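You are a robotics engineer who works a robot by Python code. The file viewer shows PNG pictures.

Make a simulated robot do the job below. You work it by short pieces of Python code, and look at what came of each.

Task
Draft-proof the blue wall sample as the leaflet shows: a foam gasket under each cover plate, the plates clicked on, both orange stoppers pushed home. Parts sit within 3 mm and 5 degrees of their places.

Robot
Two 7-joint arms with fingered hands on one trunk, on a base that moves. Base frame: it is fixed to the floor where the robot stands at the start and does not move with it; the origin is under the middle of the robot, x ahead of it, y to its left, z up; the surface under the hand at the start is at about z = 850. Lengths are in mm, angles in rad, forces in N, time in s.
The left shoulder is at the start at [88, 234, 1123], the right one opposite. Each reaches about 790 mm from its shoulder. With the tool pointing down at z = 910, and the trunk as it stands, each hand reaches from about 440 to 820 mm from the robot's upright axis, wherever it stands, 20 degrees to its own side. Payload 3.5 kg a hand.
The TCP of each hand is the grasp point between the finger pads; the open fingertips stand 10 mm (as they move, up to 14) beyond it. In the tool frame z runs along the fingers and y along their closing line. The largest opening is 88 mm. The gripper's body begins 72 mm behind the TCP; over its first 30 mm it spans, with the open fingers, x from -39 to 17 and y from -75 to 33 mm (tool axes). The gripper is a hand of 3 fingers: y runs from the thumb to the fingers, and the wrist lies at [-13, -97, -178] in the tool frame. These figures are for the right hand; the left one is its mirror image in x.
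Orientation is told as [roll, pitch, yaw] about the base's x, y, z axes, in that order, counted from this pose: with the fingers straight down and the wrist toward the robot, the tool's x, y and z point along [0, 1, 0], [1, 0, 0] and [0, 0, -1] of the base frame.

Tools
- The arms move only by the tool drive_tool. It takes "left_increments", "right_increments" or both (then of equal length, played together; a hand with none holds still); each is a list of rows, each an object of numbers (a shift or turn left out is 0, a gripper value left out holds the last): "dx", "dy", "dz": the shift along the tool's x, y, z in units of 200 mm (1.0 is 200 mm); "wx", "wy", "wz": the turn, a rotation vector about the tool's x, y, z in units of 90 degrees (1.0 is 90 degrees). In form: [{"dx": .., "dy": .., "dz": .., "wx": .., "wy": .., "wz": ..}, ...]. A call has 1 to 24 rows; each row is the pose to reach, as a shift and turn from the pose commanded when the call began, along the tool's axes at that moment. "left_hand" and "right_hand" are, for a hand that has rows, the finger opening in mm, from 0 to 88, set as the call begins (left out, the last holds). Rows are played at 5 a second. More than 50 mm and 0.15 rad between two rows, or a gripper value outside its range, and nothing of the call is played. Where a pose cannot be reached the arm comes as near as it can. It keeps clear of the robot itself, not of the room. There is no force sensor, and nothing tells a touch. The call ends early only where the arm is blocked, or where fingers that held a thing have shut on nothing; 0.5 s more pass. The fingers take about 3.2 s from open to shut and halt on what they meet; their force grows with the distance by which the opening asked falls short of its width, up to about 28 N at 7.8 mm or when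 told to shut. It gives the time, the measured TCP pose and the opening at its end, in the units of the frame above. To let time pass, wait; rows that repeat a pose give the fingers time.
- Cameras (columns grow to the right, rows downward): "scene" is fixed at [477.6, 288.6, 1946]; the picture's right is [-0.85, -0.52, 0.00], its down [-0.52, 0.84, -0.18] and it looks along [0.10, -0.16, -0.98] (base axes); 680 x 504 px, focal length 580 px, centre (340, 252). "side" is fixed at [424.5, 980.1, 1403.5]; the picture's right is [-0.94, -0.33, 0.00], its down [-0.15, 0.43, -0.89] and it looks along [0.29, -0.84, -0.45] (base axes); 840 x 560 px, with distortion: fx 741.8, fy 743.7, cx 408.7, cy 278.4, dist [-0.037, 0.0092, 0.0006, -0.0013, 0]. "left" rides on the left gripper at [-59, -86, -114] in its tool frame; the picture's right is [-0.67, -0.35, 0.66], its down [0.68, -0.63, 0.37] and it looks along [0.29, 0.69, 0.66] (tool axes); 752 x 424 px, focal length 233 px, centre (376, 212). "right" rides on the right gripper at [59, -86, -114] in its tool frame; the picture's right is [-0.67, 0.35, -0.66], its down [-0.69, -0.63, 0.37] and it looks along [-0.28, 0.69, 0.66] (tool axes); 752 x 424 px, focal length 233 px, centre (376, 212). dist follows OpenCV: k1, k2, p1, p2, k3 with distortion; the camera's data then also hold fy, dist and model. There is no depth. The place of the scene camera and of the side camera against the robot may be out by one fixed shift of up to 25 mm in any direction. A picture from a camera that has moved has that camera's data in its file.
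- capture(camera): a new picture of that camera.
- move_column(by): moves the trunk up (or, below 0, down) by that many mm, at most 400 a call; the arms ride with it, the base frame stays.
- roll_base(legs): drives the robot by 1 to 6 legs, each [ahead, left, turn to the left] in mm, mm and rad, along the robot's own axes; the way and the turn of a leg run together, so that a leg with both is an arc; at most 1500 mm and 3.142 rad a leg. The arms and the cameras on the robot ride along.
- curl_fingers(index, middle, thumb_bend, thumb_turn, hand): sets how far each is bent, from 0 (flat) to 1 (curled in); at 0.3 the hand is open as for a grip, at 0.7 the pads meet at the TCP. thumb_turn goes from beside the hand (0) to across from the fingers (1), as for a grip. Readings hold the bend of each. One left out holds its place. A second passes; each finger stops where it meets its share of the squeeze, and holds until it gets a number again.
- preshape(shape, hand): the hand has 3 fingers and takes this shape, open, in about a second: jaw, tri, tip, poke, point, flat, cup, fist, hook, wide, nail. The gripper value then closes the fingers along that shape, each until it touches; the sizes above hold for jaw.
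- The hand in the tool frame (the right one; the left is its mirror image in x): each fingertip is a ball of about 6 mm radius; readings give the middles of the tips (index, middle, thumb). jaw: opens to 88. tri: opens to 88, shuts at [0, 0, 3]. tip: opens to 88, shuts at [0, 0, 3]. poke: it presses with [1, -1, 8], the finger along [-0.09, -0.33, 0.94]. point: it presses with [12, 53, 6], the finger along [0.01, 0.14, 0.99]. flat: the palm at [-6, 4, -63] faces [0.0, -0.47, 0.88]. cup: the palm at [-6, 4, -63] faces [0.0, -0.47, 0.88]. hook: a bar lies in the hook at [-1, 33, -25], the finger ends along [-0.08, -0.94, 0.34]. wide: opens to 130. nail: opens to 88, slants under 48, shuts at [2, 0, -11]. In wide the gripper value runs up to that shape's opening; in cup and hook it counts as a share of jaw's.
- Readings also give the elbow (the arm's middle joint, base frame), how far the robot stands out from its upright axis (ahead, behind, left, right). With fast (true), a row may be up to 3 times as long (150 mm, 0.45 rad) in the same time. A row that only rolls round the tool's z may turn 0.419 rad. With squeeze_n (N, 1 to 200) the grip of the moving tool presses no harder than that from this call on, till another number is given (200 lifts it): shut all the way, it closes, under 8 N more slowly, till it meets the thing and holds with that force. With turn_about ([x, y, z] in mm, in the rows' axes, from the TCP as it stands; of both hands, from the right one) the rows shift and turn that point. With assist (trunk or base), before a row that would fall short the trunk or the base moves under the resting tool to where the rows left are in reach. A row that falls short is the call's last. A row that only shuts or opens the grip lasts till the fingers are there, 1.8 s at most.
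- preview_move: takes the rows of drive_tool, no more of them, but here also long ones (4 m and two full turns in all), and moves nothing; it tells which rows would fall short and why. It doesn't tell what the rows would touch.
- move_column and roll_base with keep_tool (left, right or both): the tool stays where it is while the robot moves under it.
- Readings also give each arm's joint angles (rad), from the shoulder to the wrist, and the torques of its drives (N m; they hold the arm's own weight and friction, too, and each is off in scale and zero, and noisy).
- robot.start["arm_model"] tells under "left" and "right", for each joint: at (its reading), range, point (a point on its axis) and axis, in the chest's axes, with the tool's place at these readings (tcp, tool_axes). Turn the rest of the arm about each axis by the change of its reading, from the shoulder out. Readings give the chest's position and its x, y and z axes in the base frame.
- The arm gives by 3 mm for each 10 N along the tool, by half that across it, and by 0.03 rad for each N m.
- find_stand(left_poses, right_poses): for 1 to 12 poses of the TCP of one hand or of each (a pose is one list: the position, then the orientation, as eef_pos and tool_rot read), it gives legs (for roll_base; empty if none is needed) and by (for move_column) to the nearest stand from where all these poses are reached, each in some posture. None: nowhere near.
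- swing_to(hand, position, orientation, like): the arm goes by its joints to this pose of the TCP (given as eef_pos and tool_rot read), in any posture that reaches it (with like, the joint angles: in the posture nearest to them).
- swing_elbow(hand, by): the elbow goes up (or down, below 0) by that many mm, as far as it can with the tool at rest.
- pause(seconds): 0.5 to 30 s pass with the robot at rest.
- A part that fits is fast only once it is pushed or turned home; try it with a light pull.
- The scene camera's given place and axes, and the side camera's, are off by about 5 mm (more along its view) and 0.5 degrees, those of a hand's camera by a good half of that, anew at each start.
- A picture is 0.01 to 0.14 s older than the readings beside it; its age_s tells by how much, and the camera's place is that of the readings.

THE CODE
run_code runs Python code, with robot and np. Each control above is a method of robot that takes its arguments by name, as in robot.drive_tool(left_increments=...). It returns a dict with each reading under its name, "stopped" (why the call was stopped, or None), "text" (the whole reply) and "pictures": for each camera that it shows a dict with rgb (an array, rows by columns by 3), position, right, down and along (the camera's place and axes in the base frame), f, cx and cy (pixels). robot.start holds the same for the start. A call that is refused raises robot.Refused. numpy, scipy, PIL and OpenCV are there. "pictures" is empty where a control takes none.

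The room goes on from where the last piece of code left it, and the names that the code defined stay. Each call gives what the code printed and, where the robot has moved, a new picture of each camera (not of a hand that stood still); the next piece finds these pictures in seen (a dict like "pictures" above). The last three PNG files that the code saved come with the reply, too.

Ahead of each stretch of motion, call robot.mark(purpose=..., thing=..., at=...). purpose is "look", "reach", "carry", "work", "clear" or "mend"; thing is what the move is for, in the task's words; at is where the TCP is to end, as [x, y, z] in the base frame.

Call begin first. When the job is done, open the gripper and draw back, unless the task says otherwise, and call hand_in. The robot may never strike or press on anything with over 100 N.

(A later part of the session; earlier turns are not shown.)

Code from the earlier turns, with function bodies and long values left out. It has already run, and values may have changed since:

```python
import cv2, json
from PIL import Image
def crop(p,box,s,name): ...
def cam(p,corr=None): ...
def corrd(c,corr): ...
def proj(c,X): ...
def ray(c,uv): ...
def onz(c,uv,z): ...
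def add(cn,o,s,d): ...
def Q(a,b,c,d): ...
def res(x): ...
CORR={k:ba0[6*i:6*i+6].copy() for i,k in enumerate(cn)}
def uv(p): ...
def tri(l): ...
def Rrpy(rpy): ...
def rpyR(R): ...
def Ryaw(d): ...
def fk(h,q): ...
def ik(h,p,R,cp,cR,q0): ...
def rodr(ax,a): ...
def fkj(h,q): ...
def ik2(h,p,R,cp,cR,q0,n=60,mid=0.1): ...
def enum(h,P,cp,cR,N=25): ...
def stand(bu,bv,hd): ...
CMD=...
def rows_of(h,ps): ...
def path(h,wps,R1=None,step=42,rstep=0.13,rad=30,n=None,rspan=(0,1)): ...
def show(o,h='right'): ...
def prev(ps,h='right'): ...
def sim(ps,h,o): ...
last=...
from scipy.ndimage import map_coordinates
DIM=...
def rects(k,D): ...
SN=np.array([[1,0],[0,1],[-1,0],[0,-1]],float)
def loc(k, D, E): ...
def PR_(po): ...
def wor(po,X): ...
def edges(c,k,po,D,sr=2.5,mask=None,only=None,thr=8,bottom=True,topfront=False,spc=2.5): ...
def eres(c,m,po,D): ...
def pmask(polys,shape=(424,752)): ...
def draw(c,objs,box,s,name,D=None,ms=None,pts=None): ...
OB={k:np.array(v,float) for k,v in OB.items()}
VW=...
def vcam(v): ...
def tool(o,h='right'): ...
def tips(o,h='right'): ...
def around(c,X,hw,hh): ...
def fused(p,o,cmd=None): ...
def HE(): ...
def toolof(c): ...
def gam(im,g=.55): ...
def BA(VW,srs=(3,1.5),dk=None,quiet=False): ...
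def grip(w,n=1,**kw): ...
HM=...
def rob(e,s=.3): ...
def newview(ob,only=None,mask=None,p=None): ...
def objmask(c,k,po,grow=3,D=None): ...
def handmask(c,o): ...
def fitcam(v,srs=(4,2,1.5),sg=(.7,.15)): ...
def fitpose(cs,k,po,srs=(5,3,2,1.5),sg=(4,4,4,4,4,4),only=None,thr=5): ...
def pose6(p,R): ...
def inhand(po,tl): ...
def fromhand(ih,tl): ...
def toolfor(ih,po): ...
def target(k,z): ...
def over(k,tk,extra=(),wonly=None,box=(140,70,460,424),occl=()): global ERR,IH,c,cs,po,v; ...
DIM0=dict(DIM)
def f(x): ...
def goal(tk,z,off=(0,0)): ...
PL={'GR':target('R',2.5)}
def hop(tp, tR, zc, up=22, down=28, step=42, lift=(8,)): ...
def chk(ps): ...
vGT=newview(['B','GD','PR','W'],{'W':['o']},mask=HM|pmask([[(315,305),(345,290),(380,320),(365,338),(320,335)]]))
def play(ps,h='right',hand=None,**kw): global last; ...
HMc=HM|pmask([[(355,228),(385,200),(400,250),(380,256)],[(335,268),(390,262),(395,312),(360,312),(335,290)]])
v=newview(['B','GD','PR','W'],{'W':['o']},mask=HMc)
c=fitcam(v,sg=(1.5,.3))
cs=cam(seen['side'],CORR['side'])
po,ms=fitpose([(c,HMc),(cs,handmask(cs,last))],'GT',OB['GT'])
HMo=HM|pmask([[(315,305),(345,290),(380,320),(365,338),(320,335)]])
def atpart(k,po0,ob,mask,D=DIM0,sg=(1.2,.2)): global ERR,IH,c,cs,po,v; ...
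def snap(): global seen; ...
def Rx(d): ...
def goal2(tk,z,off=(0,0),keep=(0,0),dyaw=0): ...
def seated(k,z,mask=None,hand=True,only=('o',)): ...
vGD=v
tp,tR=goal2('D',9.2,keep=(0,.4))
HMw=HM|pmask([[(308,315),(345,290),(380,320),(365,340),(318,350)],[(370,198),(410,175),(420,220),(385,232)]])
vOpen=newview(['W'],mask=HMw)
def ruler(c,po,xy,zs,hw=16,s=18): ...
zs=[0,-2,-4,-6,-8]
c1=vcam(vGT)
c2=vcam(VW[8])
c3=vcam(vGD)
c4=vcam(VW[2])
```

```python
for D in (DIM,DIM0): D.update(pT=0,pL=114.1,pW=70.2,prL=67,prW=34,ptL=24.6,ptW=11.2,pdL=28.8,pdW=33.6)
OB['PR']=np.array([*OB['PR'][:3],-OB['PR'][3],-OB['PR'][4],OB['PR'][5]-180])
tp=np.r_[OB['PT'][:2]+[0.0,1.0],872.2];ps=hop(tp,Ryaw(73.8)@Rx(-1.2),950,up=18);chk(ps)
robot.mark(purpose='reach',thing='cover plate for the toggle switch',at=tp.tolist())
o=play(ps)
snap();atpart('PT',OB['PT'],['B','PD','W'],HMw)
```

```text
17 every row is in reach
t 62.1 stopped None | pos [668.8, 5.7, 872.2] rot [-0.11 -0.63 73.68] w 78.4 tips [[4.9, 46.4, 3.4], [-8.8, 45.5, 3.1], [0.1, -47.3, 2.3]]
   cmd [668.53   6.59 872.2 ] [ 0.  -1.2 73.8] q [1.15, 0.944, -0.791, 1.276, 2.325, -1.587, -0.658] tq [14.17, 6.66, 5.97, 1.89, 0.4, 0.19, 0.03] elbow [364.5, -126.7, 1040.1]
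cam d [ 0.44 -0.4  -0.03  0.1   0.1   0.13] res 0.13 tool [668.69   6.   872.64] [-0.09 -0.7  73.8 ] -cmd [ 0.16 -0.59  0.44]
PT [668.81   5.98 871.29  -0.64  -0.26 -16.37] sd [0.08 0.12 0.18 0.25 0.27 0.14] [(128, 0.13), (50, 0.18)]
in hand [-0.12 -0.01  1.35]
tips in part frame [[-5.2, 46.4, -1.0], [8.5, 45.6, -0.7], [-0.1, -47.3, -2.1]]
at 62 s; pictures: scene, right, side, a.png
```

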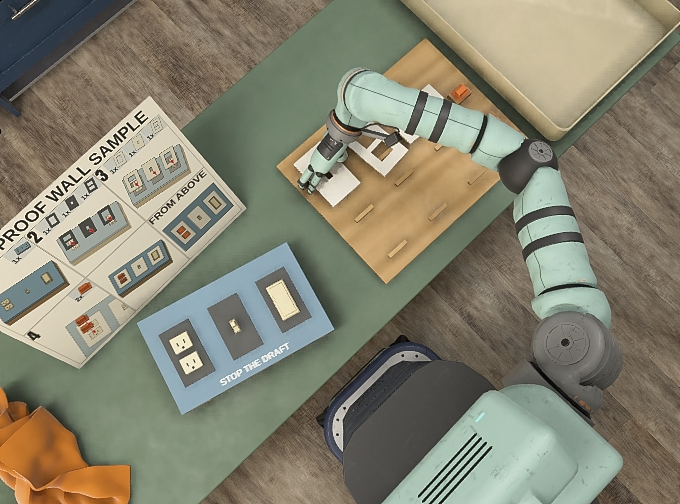

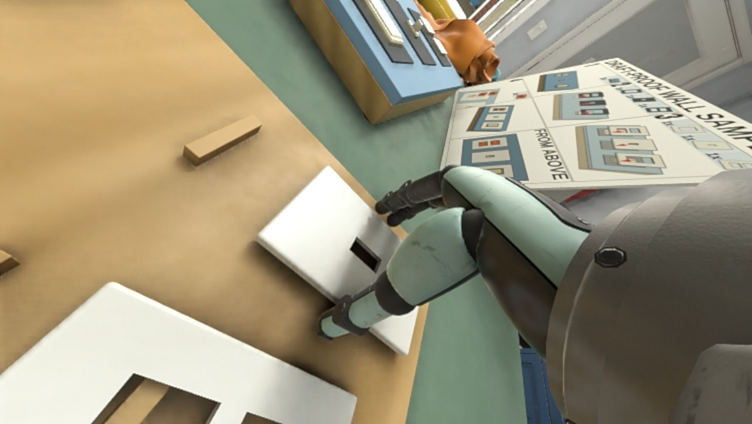

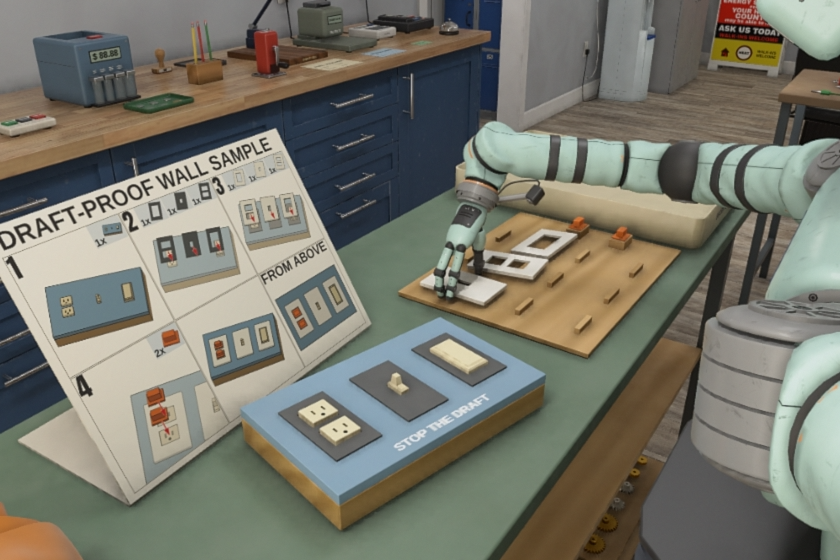

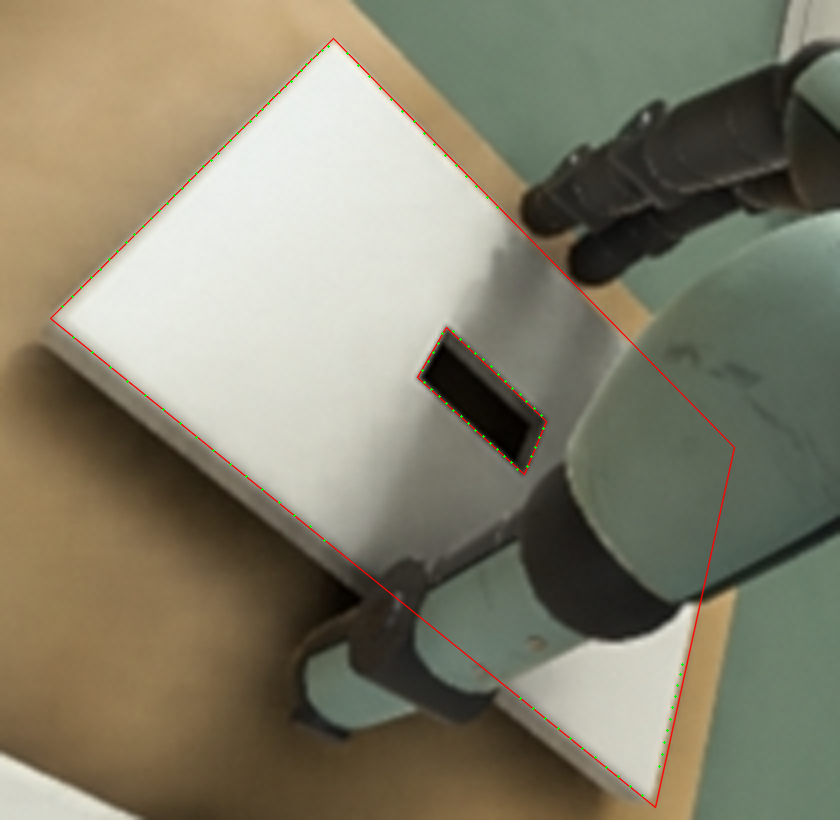

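```python
vPT=v
tp=CMD['right'][0]+[0,0,-.9];tR=CMD['right'][1]
o=play([(tp,tR)]*5,hand=0,squeeze_n=5)
snap();atpart('PT',po,['B','PD','W'],HMo)
```

```text
t 63.9 stopped None | pos [668.1, 6.0, 872.1] rot [-0.11 -0.63 73.68] w 63.9 tips [[4.8, 39.3, 2.9], [-8.9, 40.0, 2.5], [0.6, -38.7, 2.1]]
   cmd [668.53   6.59 871.3 ] [ 0.  -1.2 73.8] q [1.148, 0.942, -0.791, 1.276, 2.321, -1.583, -0.658] tq [14.08, 6.46, 6.0, 1.72, 0.44, 0.16, 0.02] elbow [365.9, -125.5, 1037.5]
cam d [ 0.41 -0.17  0.72  0.07  0.11  0.13] res 0.13 tool [668.77   6.82 871.46] [-0.1  -0.72 73.79] -cmd [0.24 0.23 0.16]
PT [668.8    5.02 871.86   2.11   0.6  -16.38] sd [0.09 0.12 0.17 0.26 0.23 0.15] [(115, 0.14), (37, 0.29)]
in hand [-0.53 -1.72 -0.43]
tips in part frame [[-5.4, 40.9, -4.4], [8.3, 41.7, -3.8], [-1.0, -37.0, -1.6]]
at 64 s; pictures: scene, right, side, a.png
```

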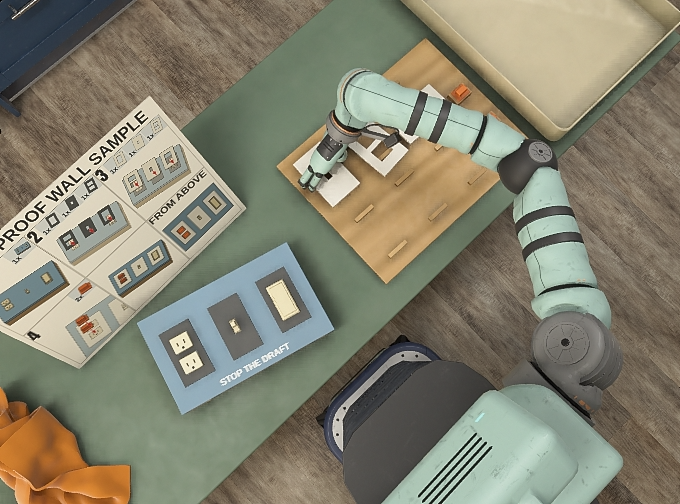

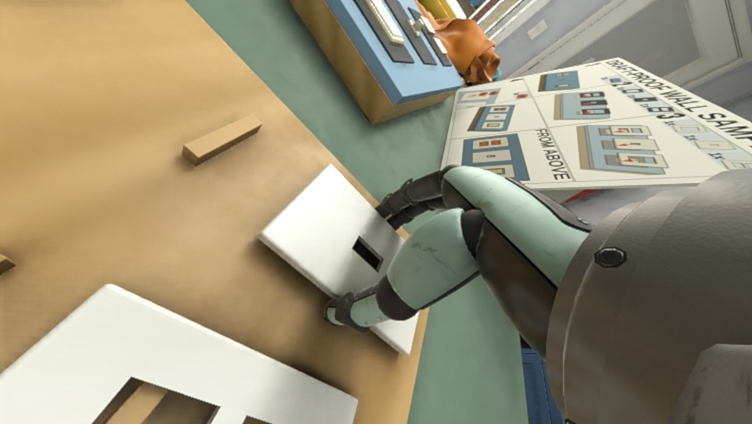

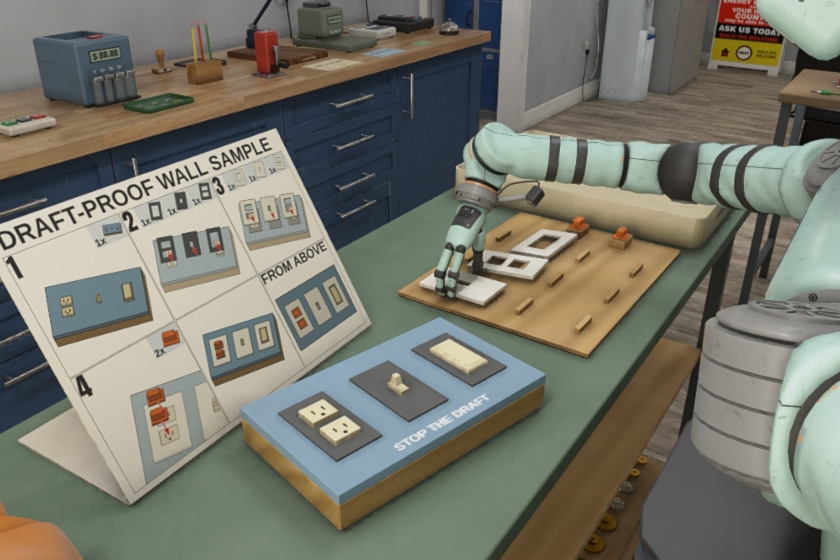

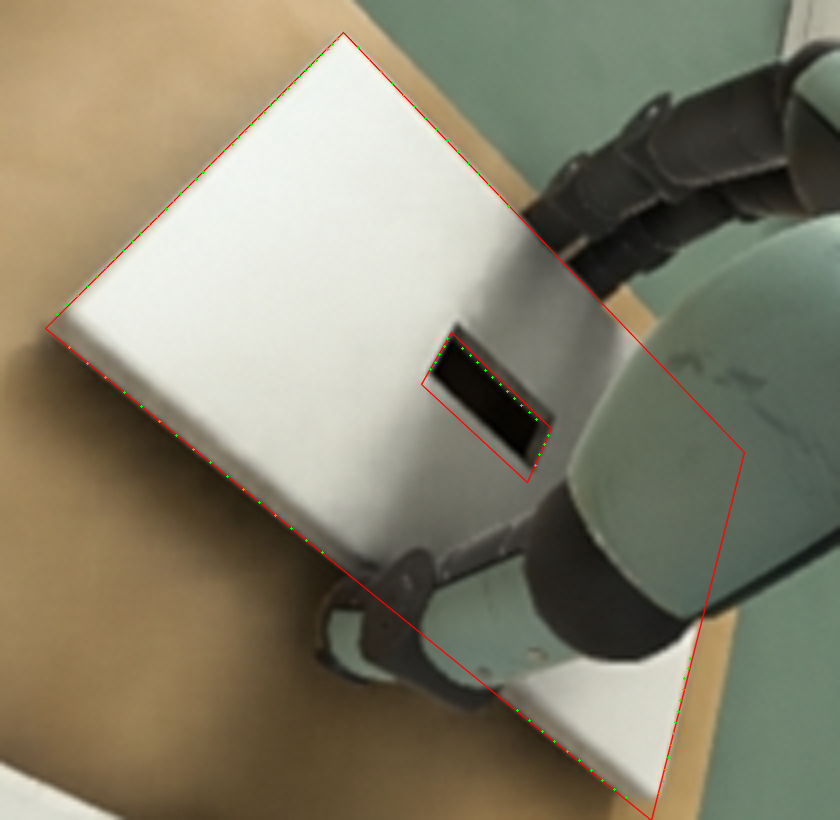

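```python
import inspect
from scipy.ndimage import gaussian_filter1d
edges_old=edges
def edges(c,k,po,D,sr=2.5,mask=None,only=None,thr=8,**kw):
    if k[0]!='P': return edges_old(c,k,po,D,sr,mask,only,thr,**kw)
    im=c['rgb'].astype(float)[...,2];H,Wd=im.shape;E=[];N3=[]
    for i,r in enumerate(rects(k,D)):
        if only and r[0] not in only: continue
        for s in range(4):
            w=wor(po,loc(k,D,np.array([[i,s,0,-1],[i,s,0,1.]])))
            if (((w-c['t'])@c['R'][2])<20).all():continue
            l=min(np.linalg.norm(np.diff(proj(c,w),axis=0)),400);N=int(min(l/2.5,40));m=max(.08,4/l)
            if N<2 or m>.7:continue
            E+=[[i,s,0,t] for t in np.linspace(-1+m,1-m,N)];N3+=[np.r_[SN[s]*(-1 if r[7] else 1),0]]*N
    if not E:return None
    E=np.array(E);Xl=loc(k,D,E);Xw=wor(po,Xl);p=proj(c,Xw);E2=E.copy();E2[:,3]+=.01
    t=proj(c,wor(po,loc(k,D,E2)))-p;t/=np.linalg.norm(t,axis=1)[:,None];n=np.c_[-t[:,1],t[:,0]]
    n*=np.sign(((proj(c,wor(po,Xl+np.array(N3)))-p)*n).sum(1))[:,None]
    ok=(p[:,0]>4)&(p[:,0]<Wd-4)&(p[:,1]>4)&(p[:,1]<H-4)&((Xw-c['t'])@c['R'][2]>20)
    if mask is not None: ok&=~mask[np.clip(p[:,1].astype(int),0,H-1),np.clip(p[:,0].astype(int),0,Wd-1)]
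    E,p,n,t=E[ok],p[ok],n[ok],t[ok]
    if len(E)==0:return None
    d=np.arange(-sr-1.5,sr+1.51,.125);pr=0
    for a in (-1,-.5,0,.5,1):
        q=p[:,None]+d[None,:,None]*n[:,None]+a*t[:,None]-.5;pr=pr+map_coordinates(im,[q[...,1],q[...,0]],order=3,mode='nearest')/5
    g=-gaussian_filter1d(pr,4,axis=1,order=1)[:,12:-12]*8;d=d[12:-12]
    pk=np.zeros_like(g,bool);pk[:,1:-1]=(g[:,1:-1]>g[:,:-2])&(g[:,1:-1]>=g[:,2:]);pk&=(g>thr)&(g>.45*g.max(1)[:,None])
    ok=pk.any(1);j=pk.argmax(1)
    if not ok.any():return None
    return dict(E=E[ok],q=(p+d[j][:,None]*n)[ok],n=n[ok],k=k)
atpart('PT',OB['PT']+[.3,1.5,0,0,0,0],['B','PD','W'],HMo)
```

```text
cam d [ 0.43 -0.17  0.73  0.07  0.11  0.13] res 0.13 tool [668.78   6.82 871.46] [-0.1  -0.72 73.79] -cmd [0.25 0.23 0.16]
PT [669.43   7.19 871.8   -0.62   0.43 -16.44] sd [0.09 0.13 0.18 0.25 0.26 0.15] [(130, 0.14), (52, 0.26)]
in hand [-0.52  0.54 -0.34]
tips in part frame [[-5.4, 38.8, -2.4], [8.3, 39.6, -1.8], [-0.9, -39.2, -3.4]]
at 64 s; pictures: a.png
```

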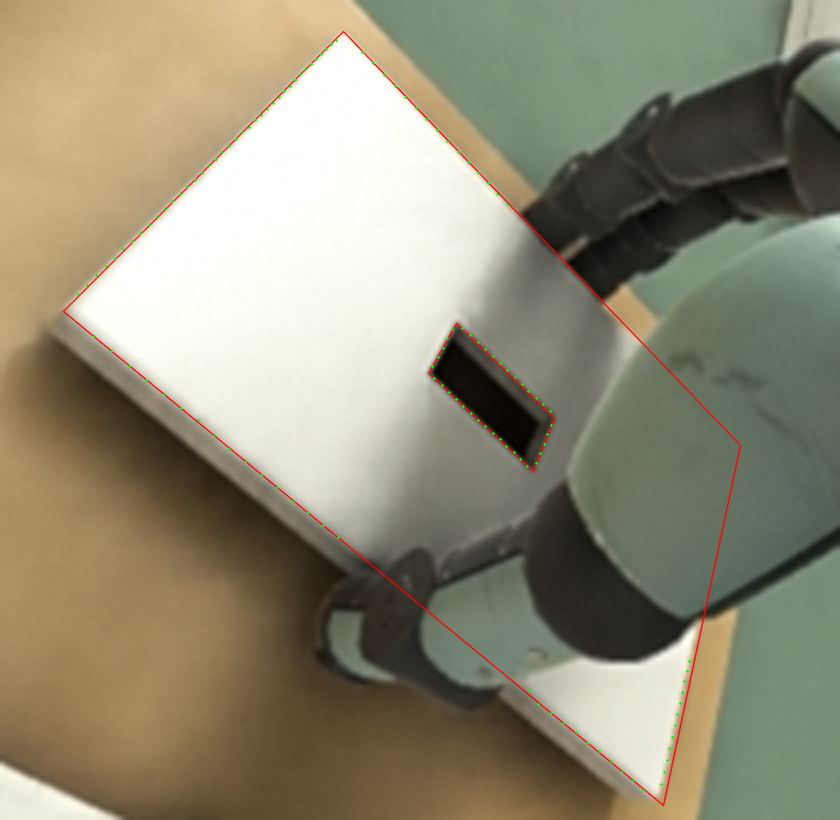

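```python
ERR=(np.array([.4,.1,0]),np.eye(3))
tp,tR=goal2('T',29,keep=(-.4,.2));ps=hop(tp,tR,955,up=20,down=10);chk(ps)
robot.mark(purpose='carry',thing='cover plate for the toggle switch',at=[float(tp[0]),float(tp[1]),908])
o=play(ps)
HM=HMo
if not o['stopped']:
    snap();over('PT','T',box=(100,70,460,424))
```

```text
15 every row is in reach
t 67.4 stopped None | pos [654.7, 336.3, 924.6] rot [-0.34 -0.74 60.56] w 64.5 tips [[5.5, 39.1, 3.9], [-8.9, 40.0, 2.5], [0.6, -38.7, 2.1]]
   cmd [653.43 335.69 926.38] [-0.33 -0.93 60.58] q [1.518, 0.522, -1.119, 1.663, 1.676, -1.215, 0.445] tq [13.73, 2.31, 6.38, 0.95, 0.03, 0.27, 0.03] elbow [471.6, -5.4, 1072.9]
cam d [ 0.63 -0.32 -0.38  0.01  0.06 -0.02] res 0.12 tool [654.26 336.08 926.1 ] [-0.29 -0.77 60.54] -cmd [ 0.83  0.38 -0.28]
PT [654.55 336.9  925.98  -0.56  -0.49 -29.14] sd [0.17 0.23 0.33 0.42 0.45 0.18] [(128, 0.11)]
PT [654.5  336.89 926.02  -0.52  -0.61 -29.15] sd [0.08 0.09 0.13 0.22 0.18 0.13] [(128, 0.12), (63, 0.25), (41, 0.13)]
in hand [0.19 0.82 0.09] rel target [-0.47  0.75 28.29] [-0.52 -0.61  0.5 ]
at 67 s; pictures: scene, right, side, a.png, b.png
```

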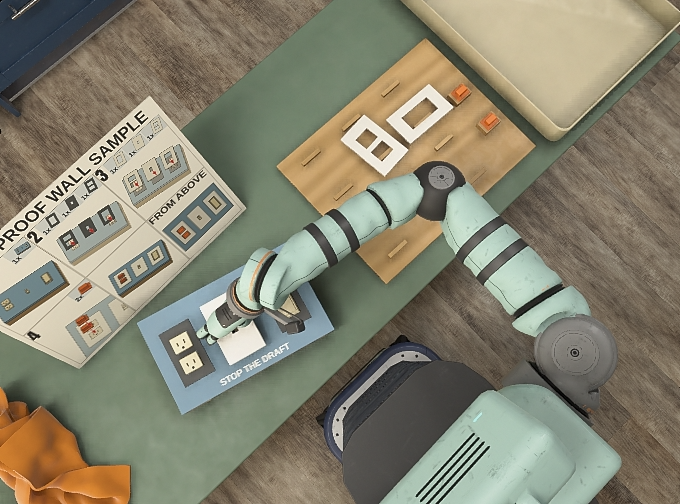

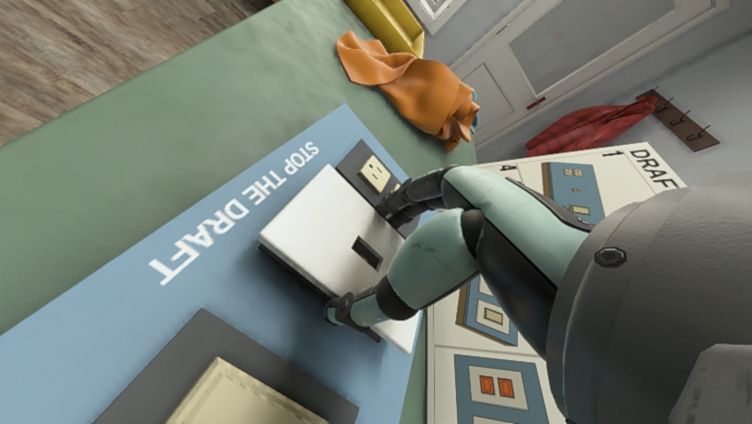

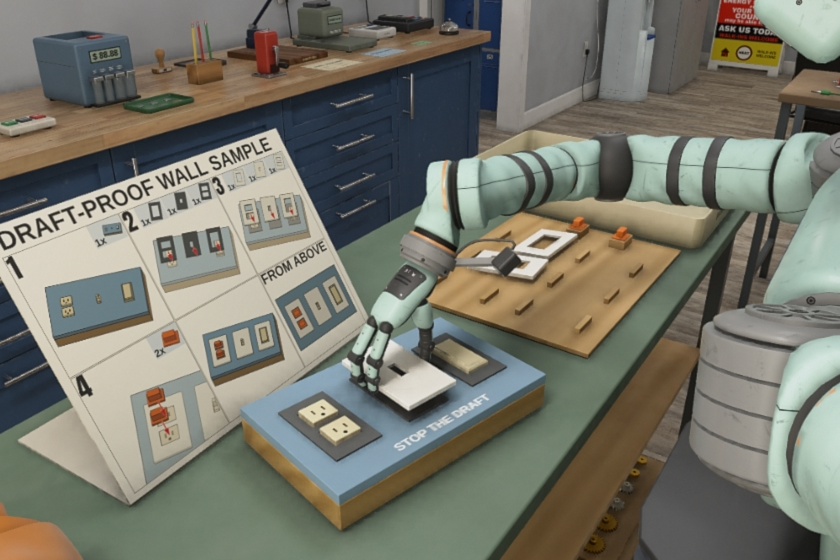

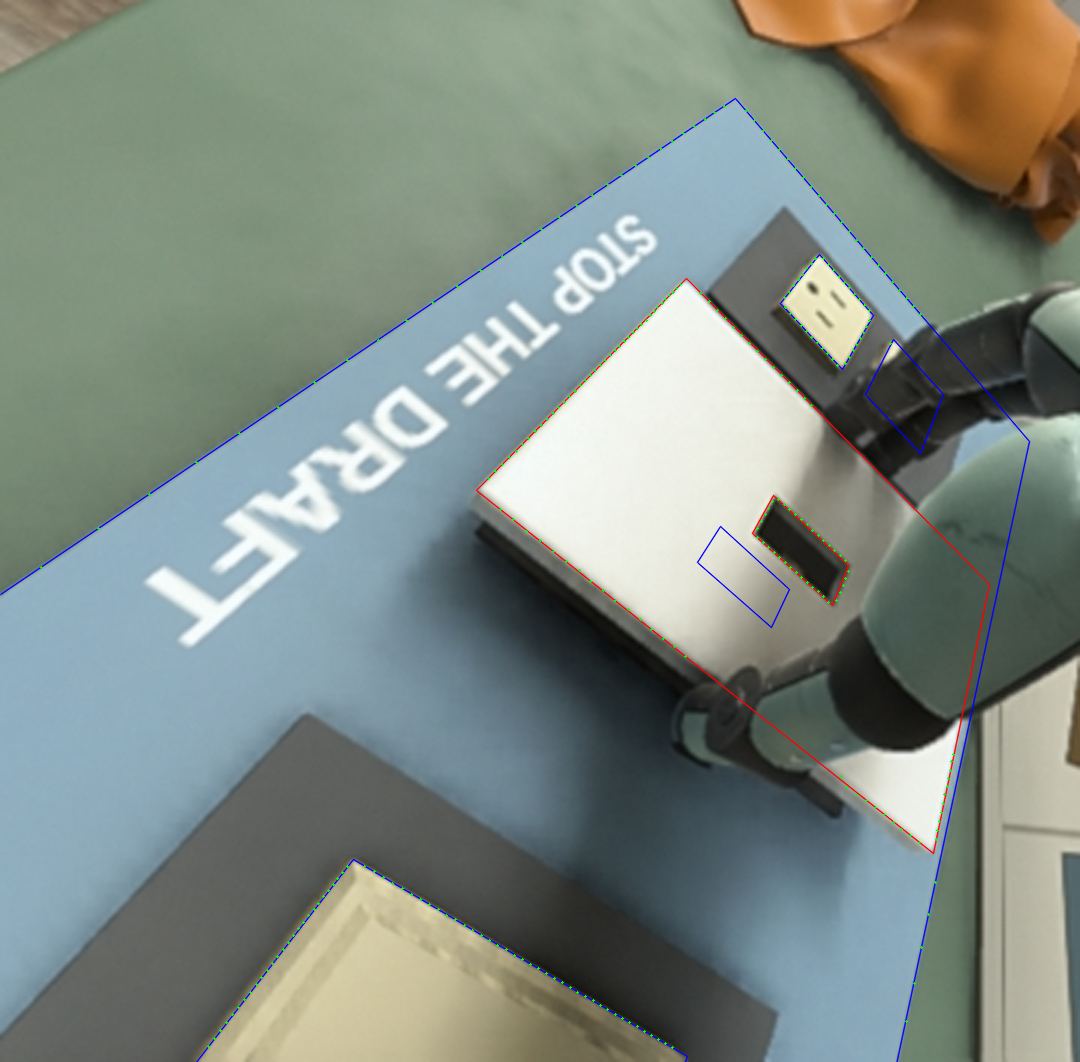

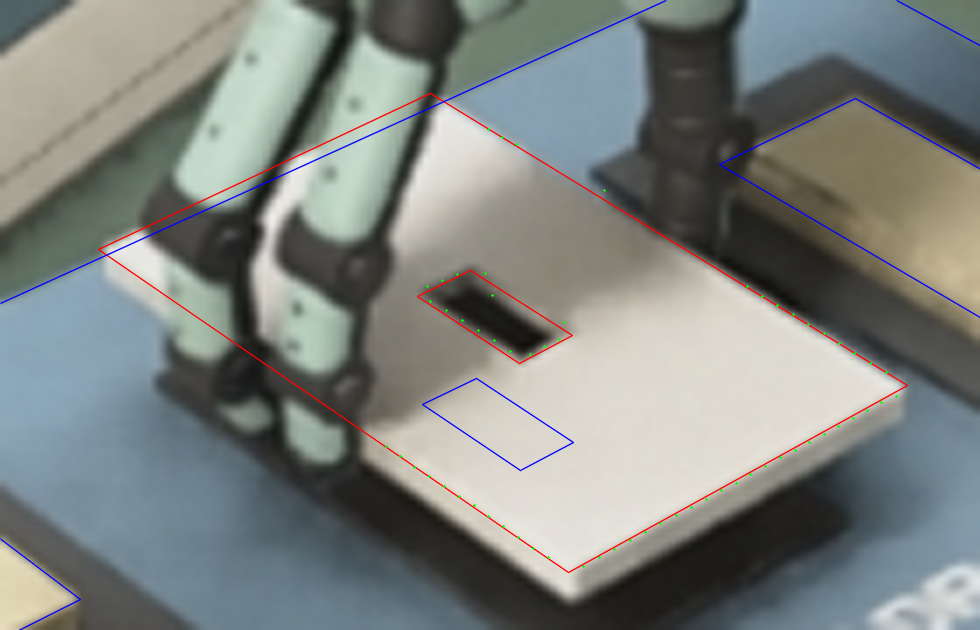

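```python
def lower(tp,tR,first=.3,step=5):
    p0=CMD['right'][0];m=np.r_[tp[:2],p0[2]+(tp[2]-p0[2])*first]
    return play(path('right',[m,tp],tR,step=step,rad=2,rspan=(0,.4)))
tp,tR=goal2('T',9.8,keep=(-.3,0));print(tp,np.degrees(rpyR(tR)))
robot.mark(purpose='carry',thing='cover plate for the toggle switch',at=tp.tolist())
o=lower(tp,tR)
snap();over('PT','T',box=(100,70,460,424));crop(gam(seen['right']['rgb'],.8),(245,155,455,360),5,'a.png')
```

```text
[653.46 334.81 907.88] [ 0.29 -1.16 60.07]
t 68.6 stopped None | pos [653.9, 335.4, 907.4] rot [ 0.06 -0.92 60.05] w 64.5 tips [[5.5, 39.1, 3.9], [-8.9, 40.0, 2.5], [0.6, -38.7, 2.1]]
   cmd [653.46 334.81 907.88] [ 0.29 -1.16 60.07] q [1.482, 0.515, -1.129, 1.656, 1.637, -1.187, 0.433] tq [12.41, 2.3, 5.11, 0.92, 0.06, 0.06, -0.01] elbow [466.2, -3.5, 1064.1]
cam d [0.87 0.5  0.   0.04 0.07 0.02] res 0.11 tool [654.61 335.   907.99] [ 0.15 -0.95 60.07] -cmd [1.15 0.19 0.11]
PT [654.84 335.77 907.78  -0.73  -0.07 -29.54] sd [0.17 0.23 0.32 0.4  0.43 0.18] [(125, 0.1)]
PT [654.8  335.72 907.89  -0.51  -0.12 -29.55] sd [0.08 0.09 0.13 0.24 0.16 0.12] [(124, 0.13), (63, 0.26), (43, 0.12)]
in hand [0.19 0.72 0.11] rel target [ 0.36 -0.12 10.16] [-0.51 -0.12  0.1 ]
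at 69 s; pictures: scene, right, side, b.png, a.png
```

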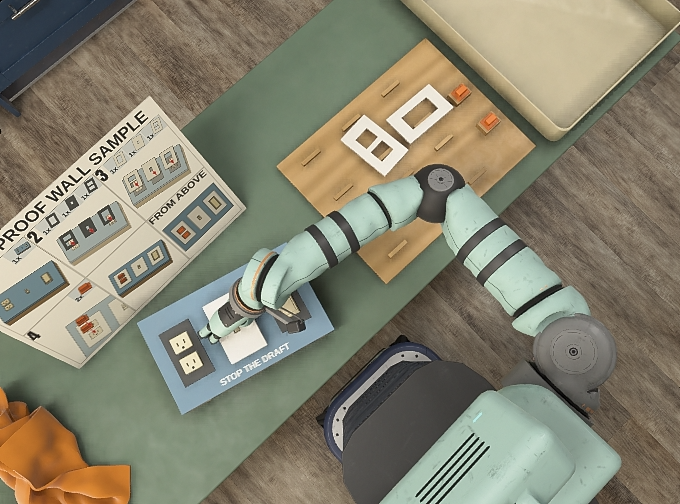

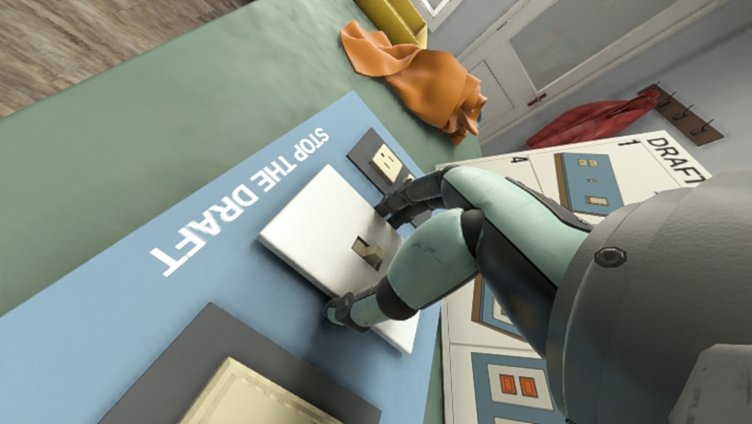

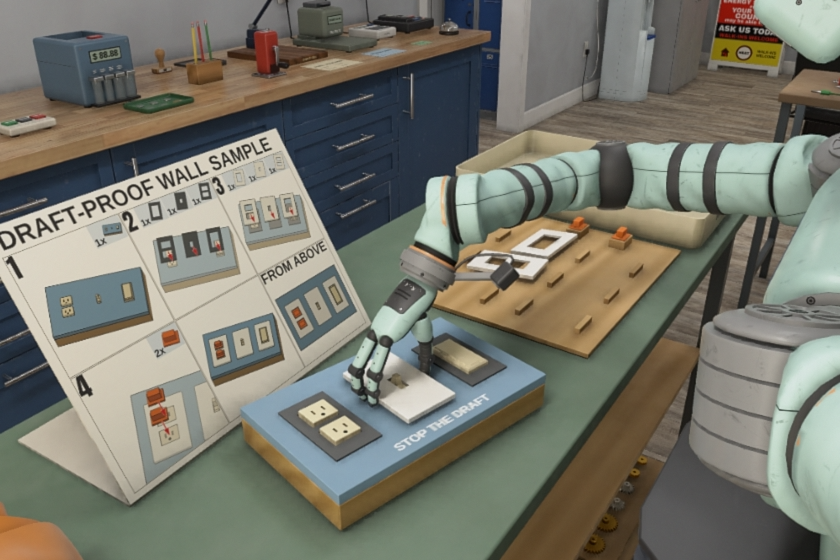

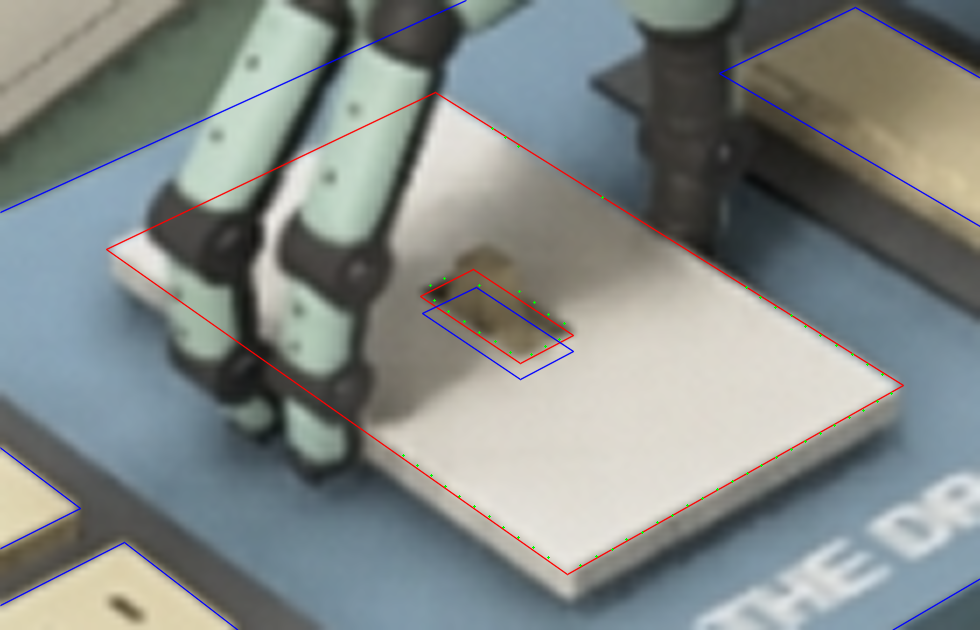

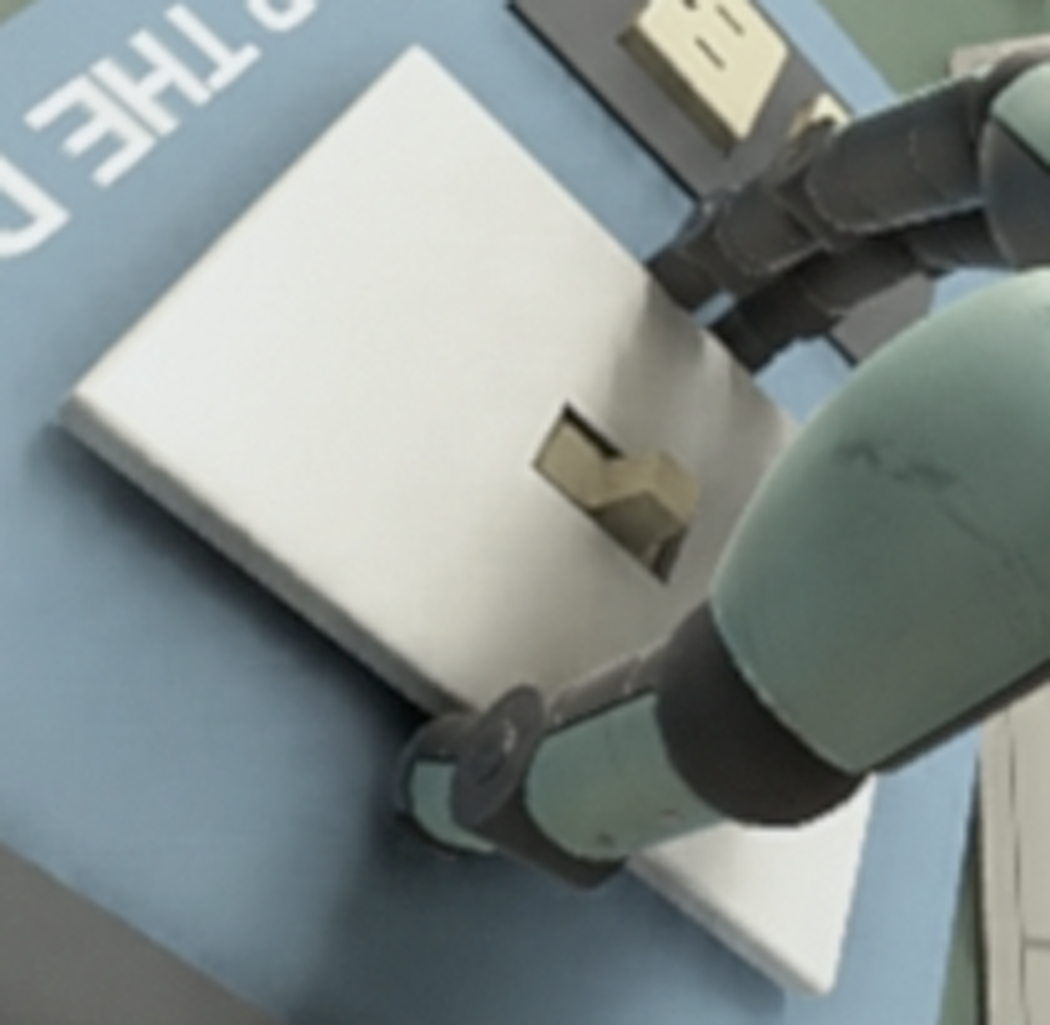

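```python
o=grip(76,squeeze_n=8)
HMw=HMw|HMo
def seated(k,z,mask=None,hand=True,only=('o',),pic=True):
    global c,cs,ERR,v
    cs=cam(seen['side'],CORR['side']);cc=cam(seen['scene'],CORR['scene']);vs=[(cs,handmask(cs,last)),(cc,handmask(cc,last))]
    if hand:
        v=newview(['W'],{'W':['o']} if k[0]=='P' else None,mask=mask);c=fitcam(v);vs=[(c,mask)]+vs
        tl=toolof(c);ERR=(tl[0]-CMD['right'][0],tl[1]@CMD['right'][1].T)
    T=target(k[1],z);po,ms=fitpose(vs,k,T,only=only);print(k,'rel target',PR_(T).T@(po[:3]-T[:3])+[0,0,z],po[3:]-T[3:])
    if pic:
        crop(gam(seen['right']['rgb'],.8),(245,155,455,360),5,'a.png');crop(seen['side'],around(cs,po[:3],70,45),7,'b.png')
    return po
snap();PL['PT']=seated('PT',7,HMw)
```

```text
t 69.9 stopped None | pos [653.8, 335.8, 906.3] rot [ 0.06 -0.92 60.05] w 75.9 tips [[6.0, 43.4, 4.1], [-9.4, 46.8, 3.2], [-0.5, -46.4, 2.0]]
   cmd [653.46 334.81 907.88] [ 0.29 -1.16 60.07] q [1.48, 0.515, -1.129, 1.656, 1.635, -1.187, 0.433] tq [13.41, 2.32, 5.69, 1.1, 0.11, 0.1, 0.03] elbow [466.2, -3.5, 1064.1]
cam d [ 0.45  0.49  0.12  0.05 -0.04  0.07] res 0.02 tool [654.41 334.98 907.19] [ 0.05 -1.03 60.03] -cmd [ 0.95  0.17 -0.69]
PT [654.81 335.8  905.58  -0.47   0.18 -30.32] sd [0.08 0.09 0.13 0.22 0.16 0.13] [(92, 0.11), (51, 0.12), (40, 0.06)]
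PT rel target [ 0.34 -0.04  7.86] [-0.47  0.18 -0.67]
at 70 s; pictures: scene, right, side, a.png, b.png
```

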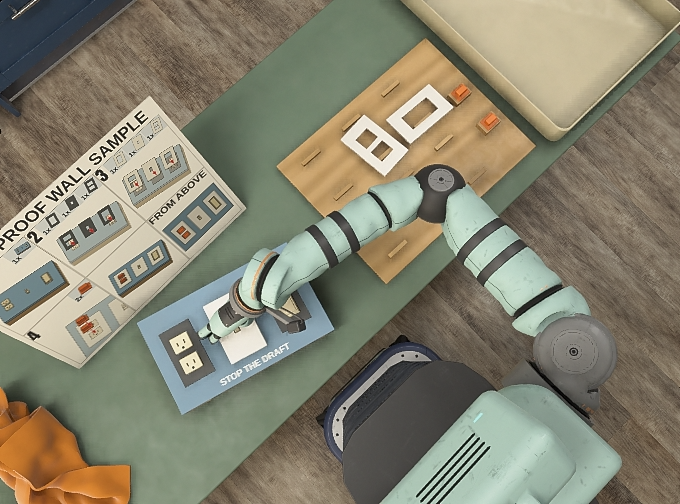

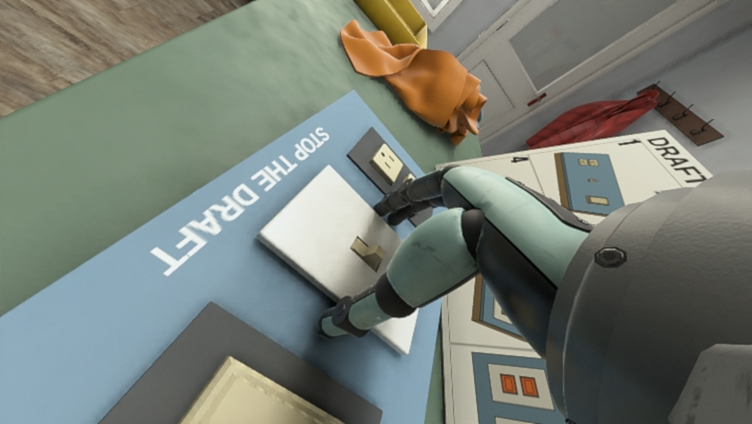

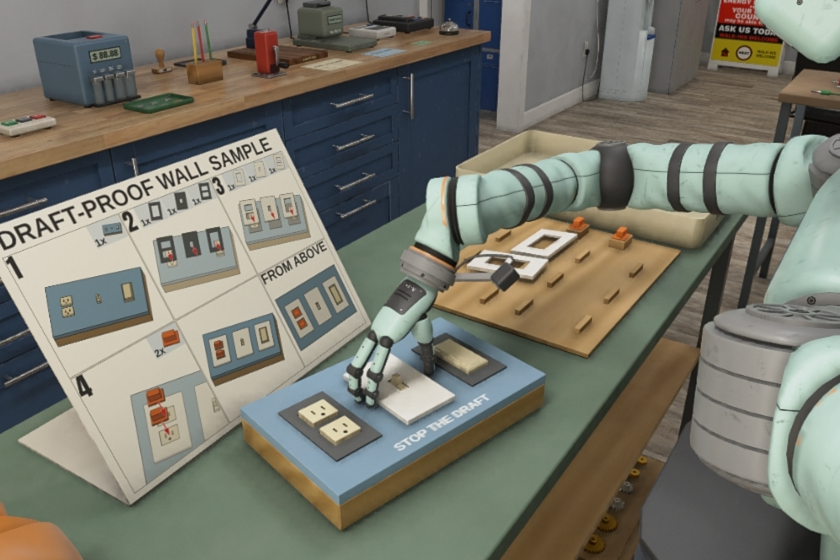

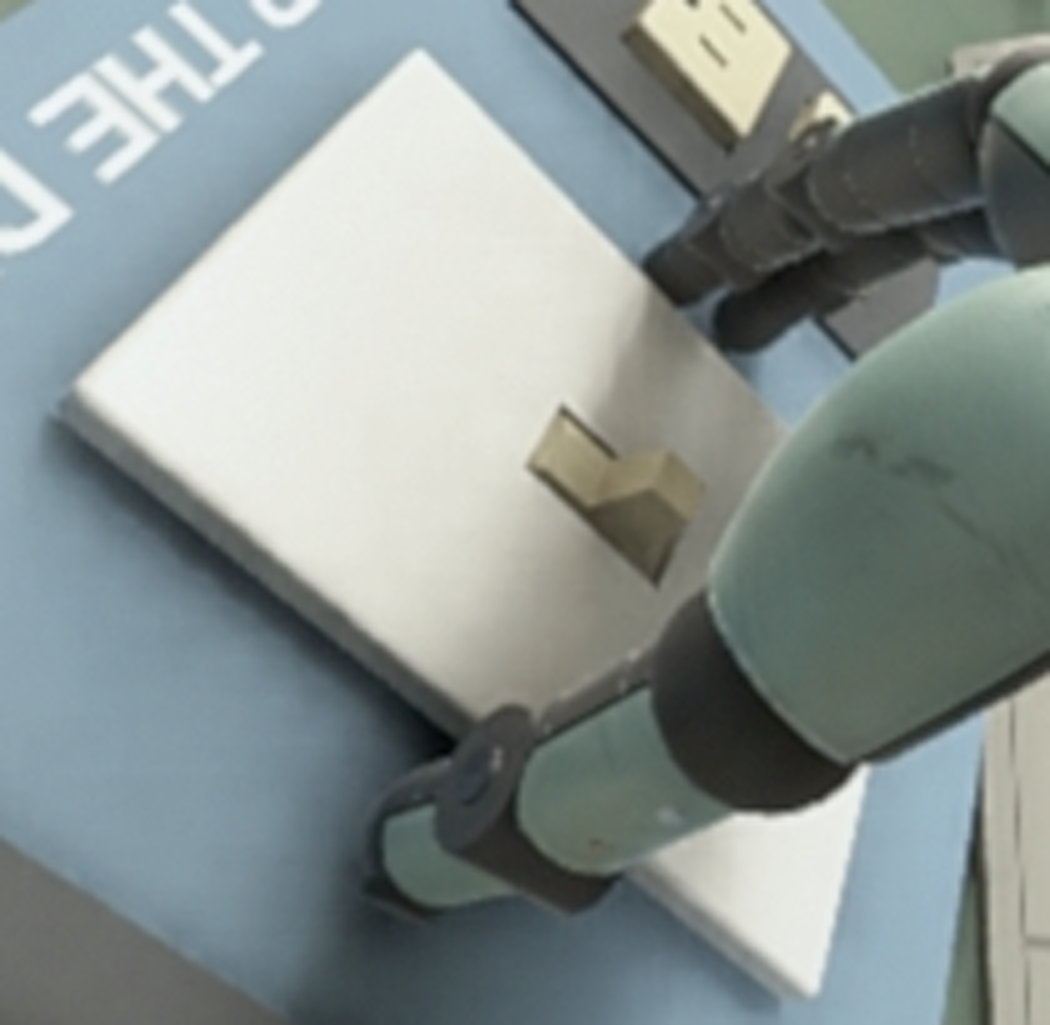

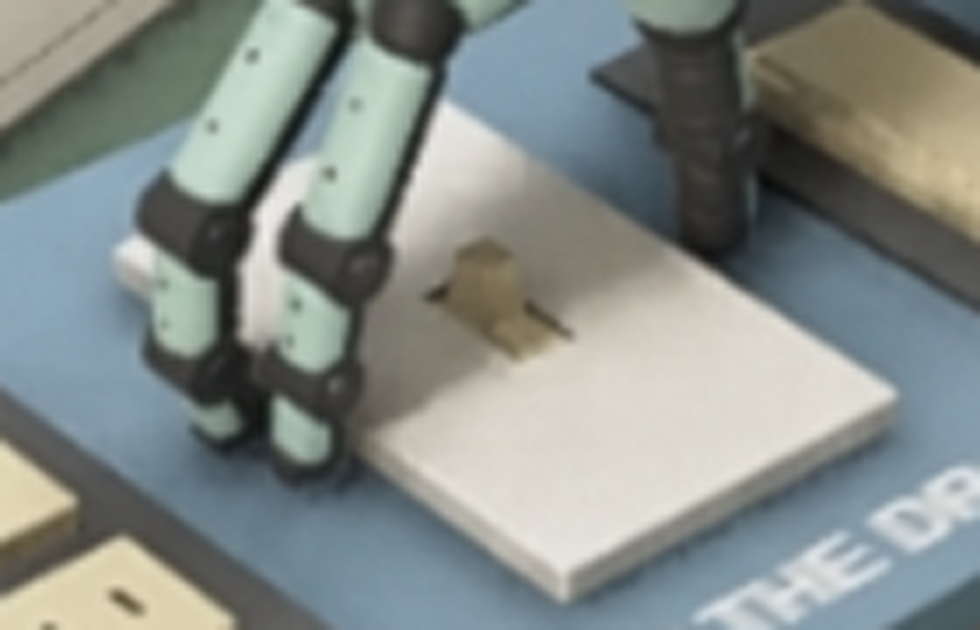

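```python
def force(o,o0):
    q=np.array(o['right_joint angles']);J=fkj('right',q)[3];cR=np.array(o['chest axes']).T
    dt=np.array(o['right_joint torques'])-np.array(o0['right_joint torques']);w=1/np.array([.4,.4,.3,.3,.08,.08,.05])
    F=np.linalg.lstsq((cR@J[:3]).T/1000*w[:,None],-dt*w,rcond=None)[0];print('force on hand',F);return F
Z=np.array([0,0,1.])
T=target('T',0)[:3];tR=Ryaw(60.35)@Rx(-1.0);pc=np.r_[T[:2]+[-.9,.4],T[2]]
robot.mark(purpose='work',thing='cover plate for the toggle switch',at=(pc+Z*16).tolist())
p0=CMD['right'][0]
o0=play([(p0+Z*7,CMD['right'][1]),(p0+Z*15,tR)])
o=play([(pc+Z*z,tR) for z in (25,24.5,24,23.3,22.5,21.5,20,18,16,14,12,10.3)],hand=40,squeeze_n=200)
force(o,o0)
HMc=HMc|HMo
snap();PL['PT']=seated('PT',6.5,HMc)
```

```text
t 70.9 stopped None | pos [654.1, 336.6, 920.8] rot [ 0.06 -0.74 60.45] w 74.5 tips [[6.3, 43.7, 2.7], [-9.3, 44.4, 3.3], [1.7, -45.3, 2.4]]
   cmd [653.46 334.81 922.88] [ 0.   -1.   60.35] q [1.508, 0.52, -1.119, 1.658, 1.676, -1.208, 0.435] tq [13.67, 2.48, 6.77, 0.97, 0.16, 0.22, 0.03] elbow [469.7, -7.3, 1070.4]
t 73.5 stopped None | pos [654.2, 337.5, 915.2] rot [ 0.06 -0.29 60.28] w 40.4 tips [[4.9, 25.9, 2.8], [-9.1, 26.3, 3.2], [0.4, -25.8, 2.1]]
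   cmd [653.64 336.4  908.03] [ 0.   -1.   60.35] q [1.503, 0.506, -1.129, 1.639, 1.67, -1.206, 0.428] tq [6.86, 1.85, -1.13, -0.34, 0.0, -1.17, -0.2] elbow [472.2, -3.7, 1068.1]
force on hand [-1.05 -1.03 18.95]
cam d [ 0.14 -0.86 -0.58 -0.12 -0.04 -0.02] res 0.02 tool [653.62 337.9  914.16] [ 0.09 -0.64 60.39] -cmd [-0.02  1.49  6.13]
PT [654.49 336.27 904.84   0.05   0.05 -30.44] sd [0.08 0.1  0.16 0.3  0.2  0.12] [(81, 0.11), (74, 0.12), (40, 0.18)]
PT rel target [-0.17  0.2   7.11] [ 0.05  0.05 -0.79]
at 74 s; pictures: scene, right, side, a.png, b.png
```

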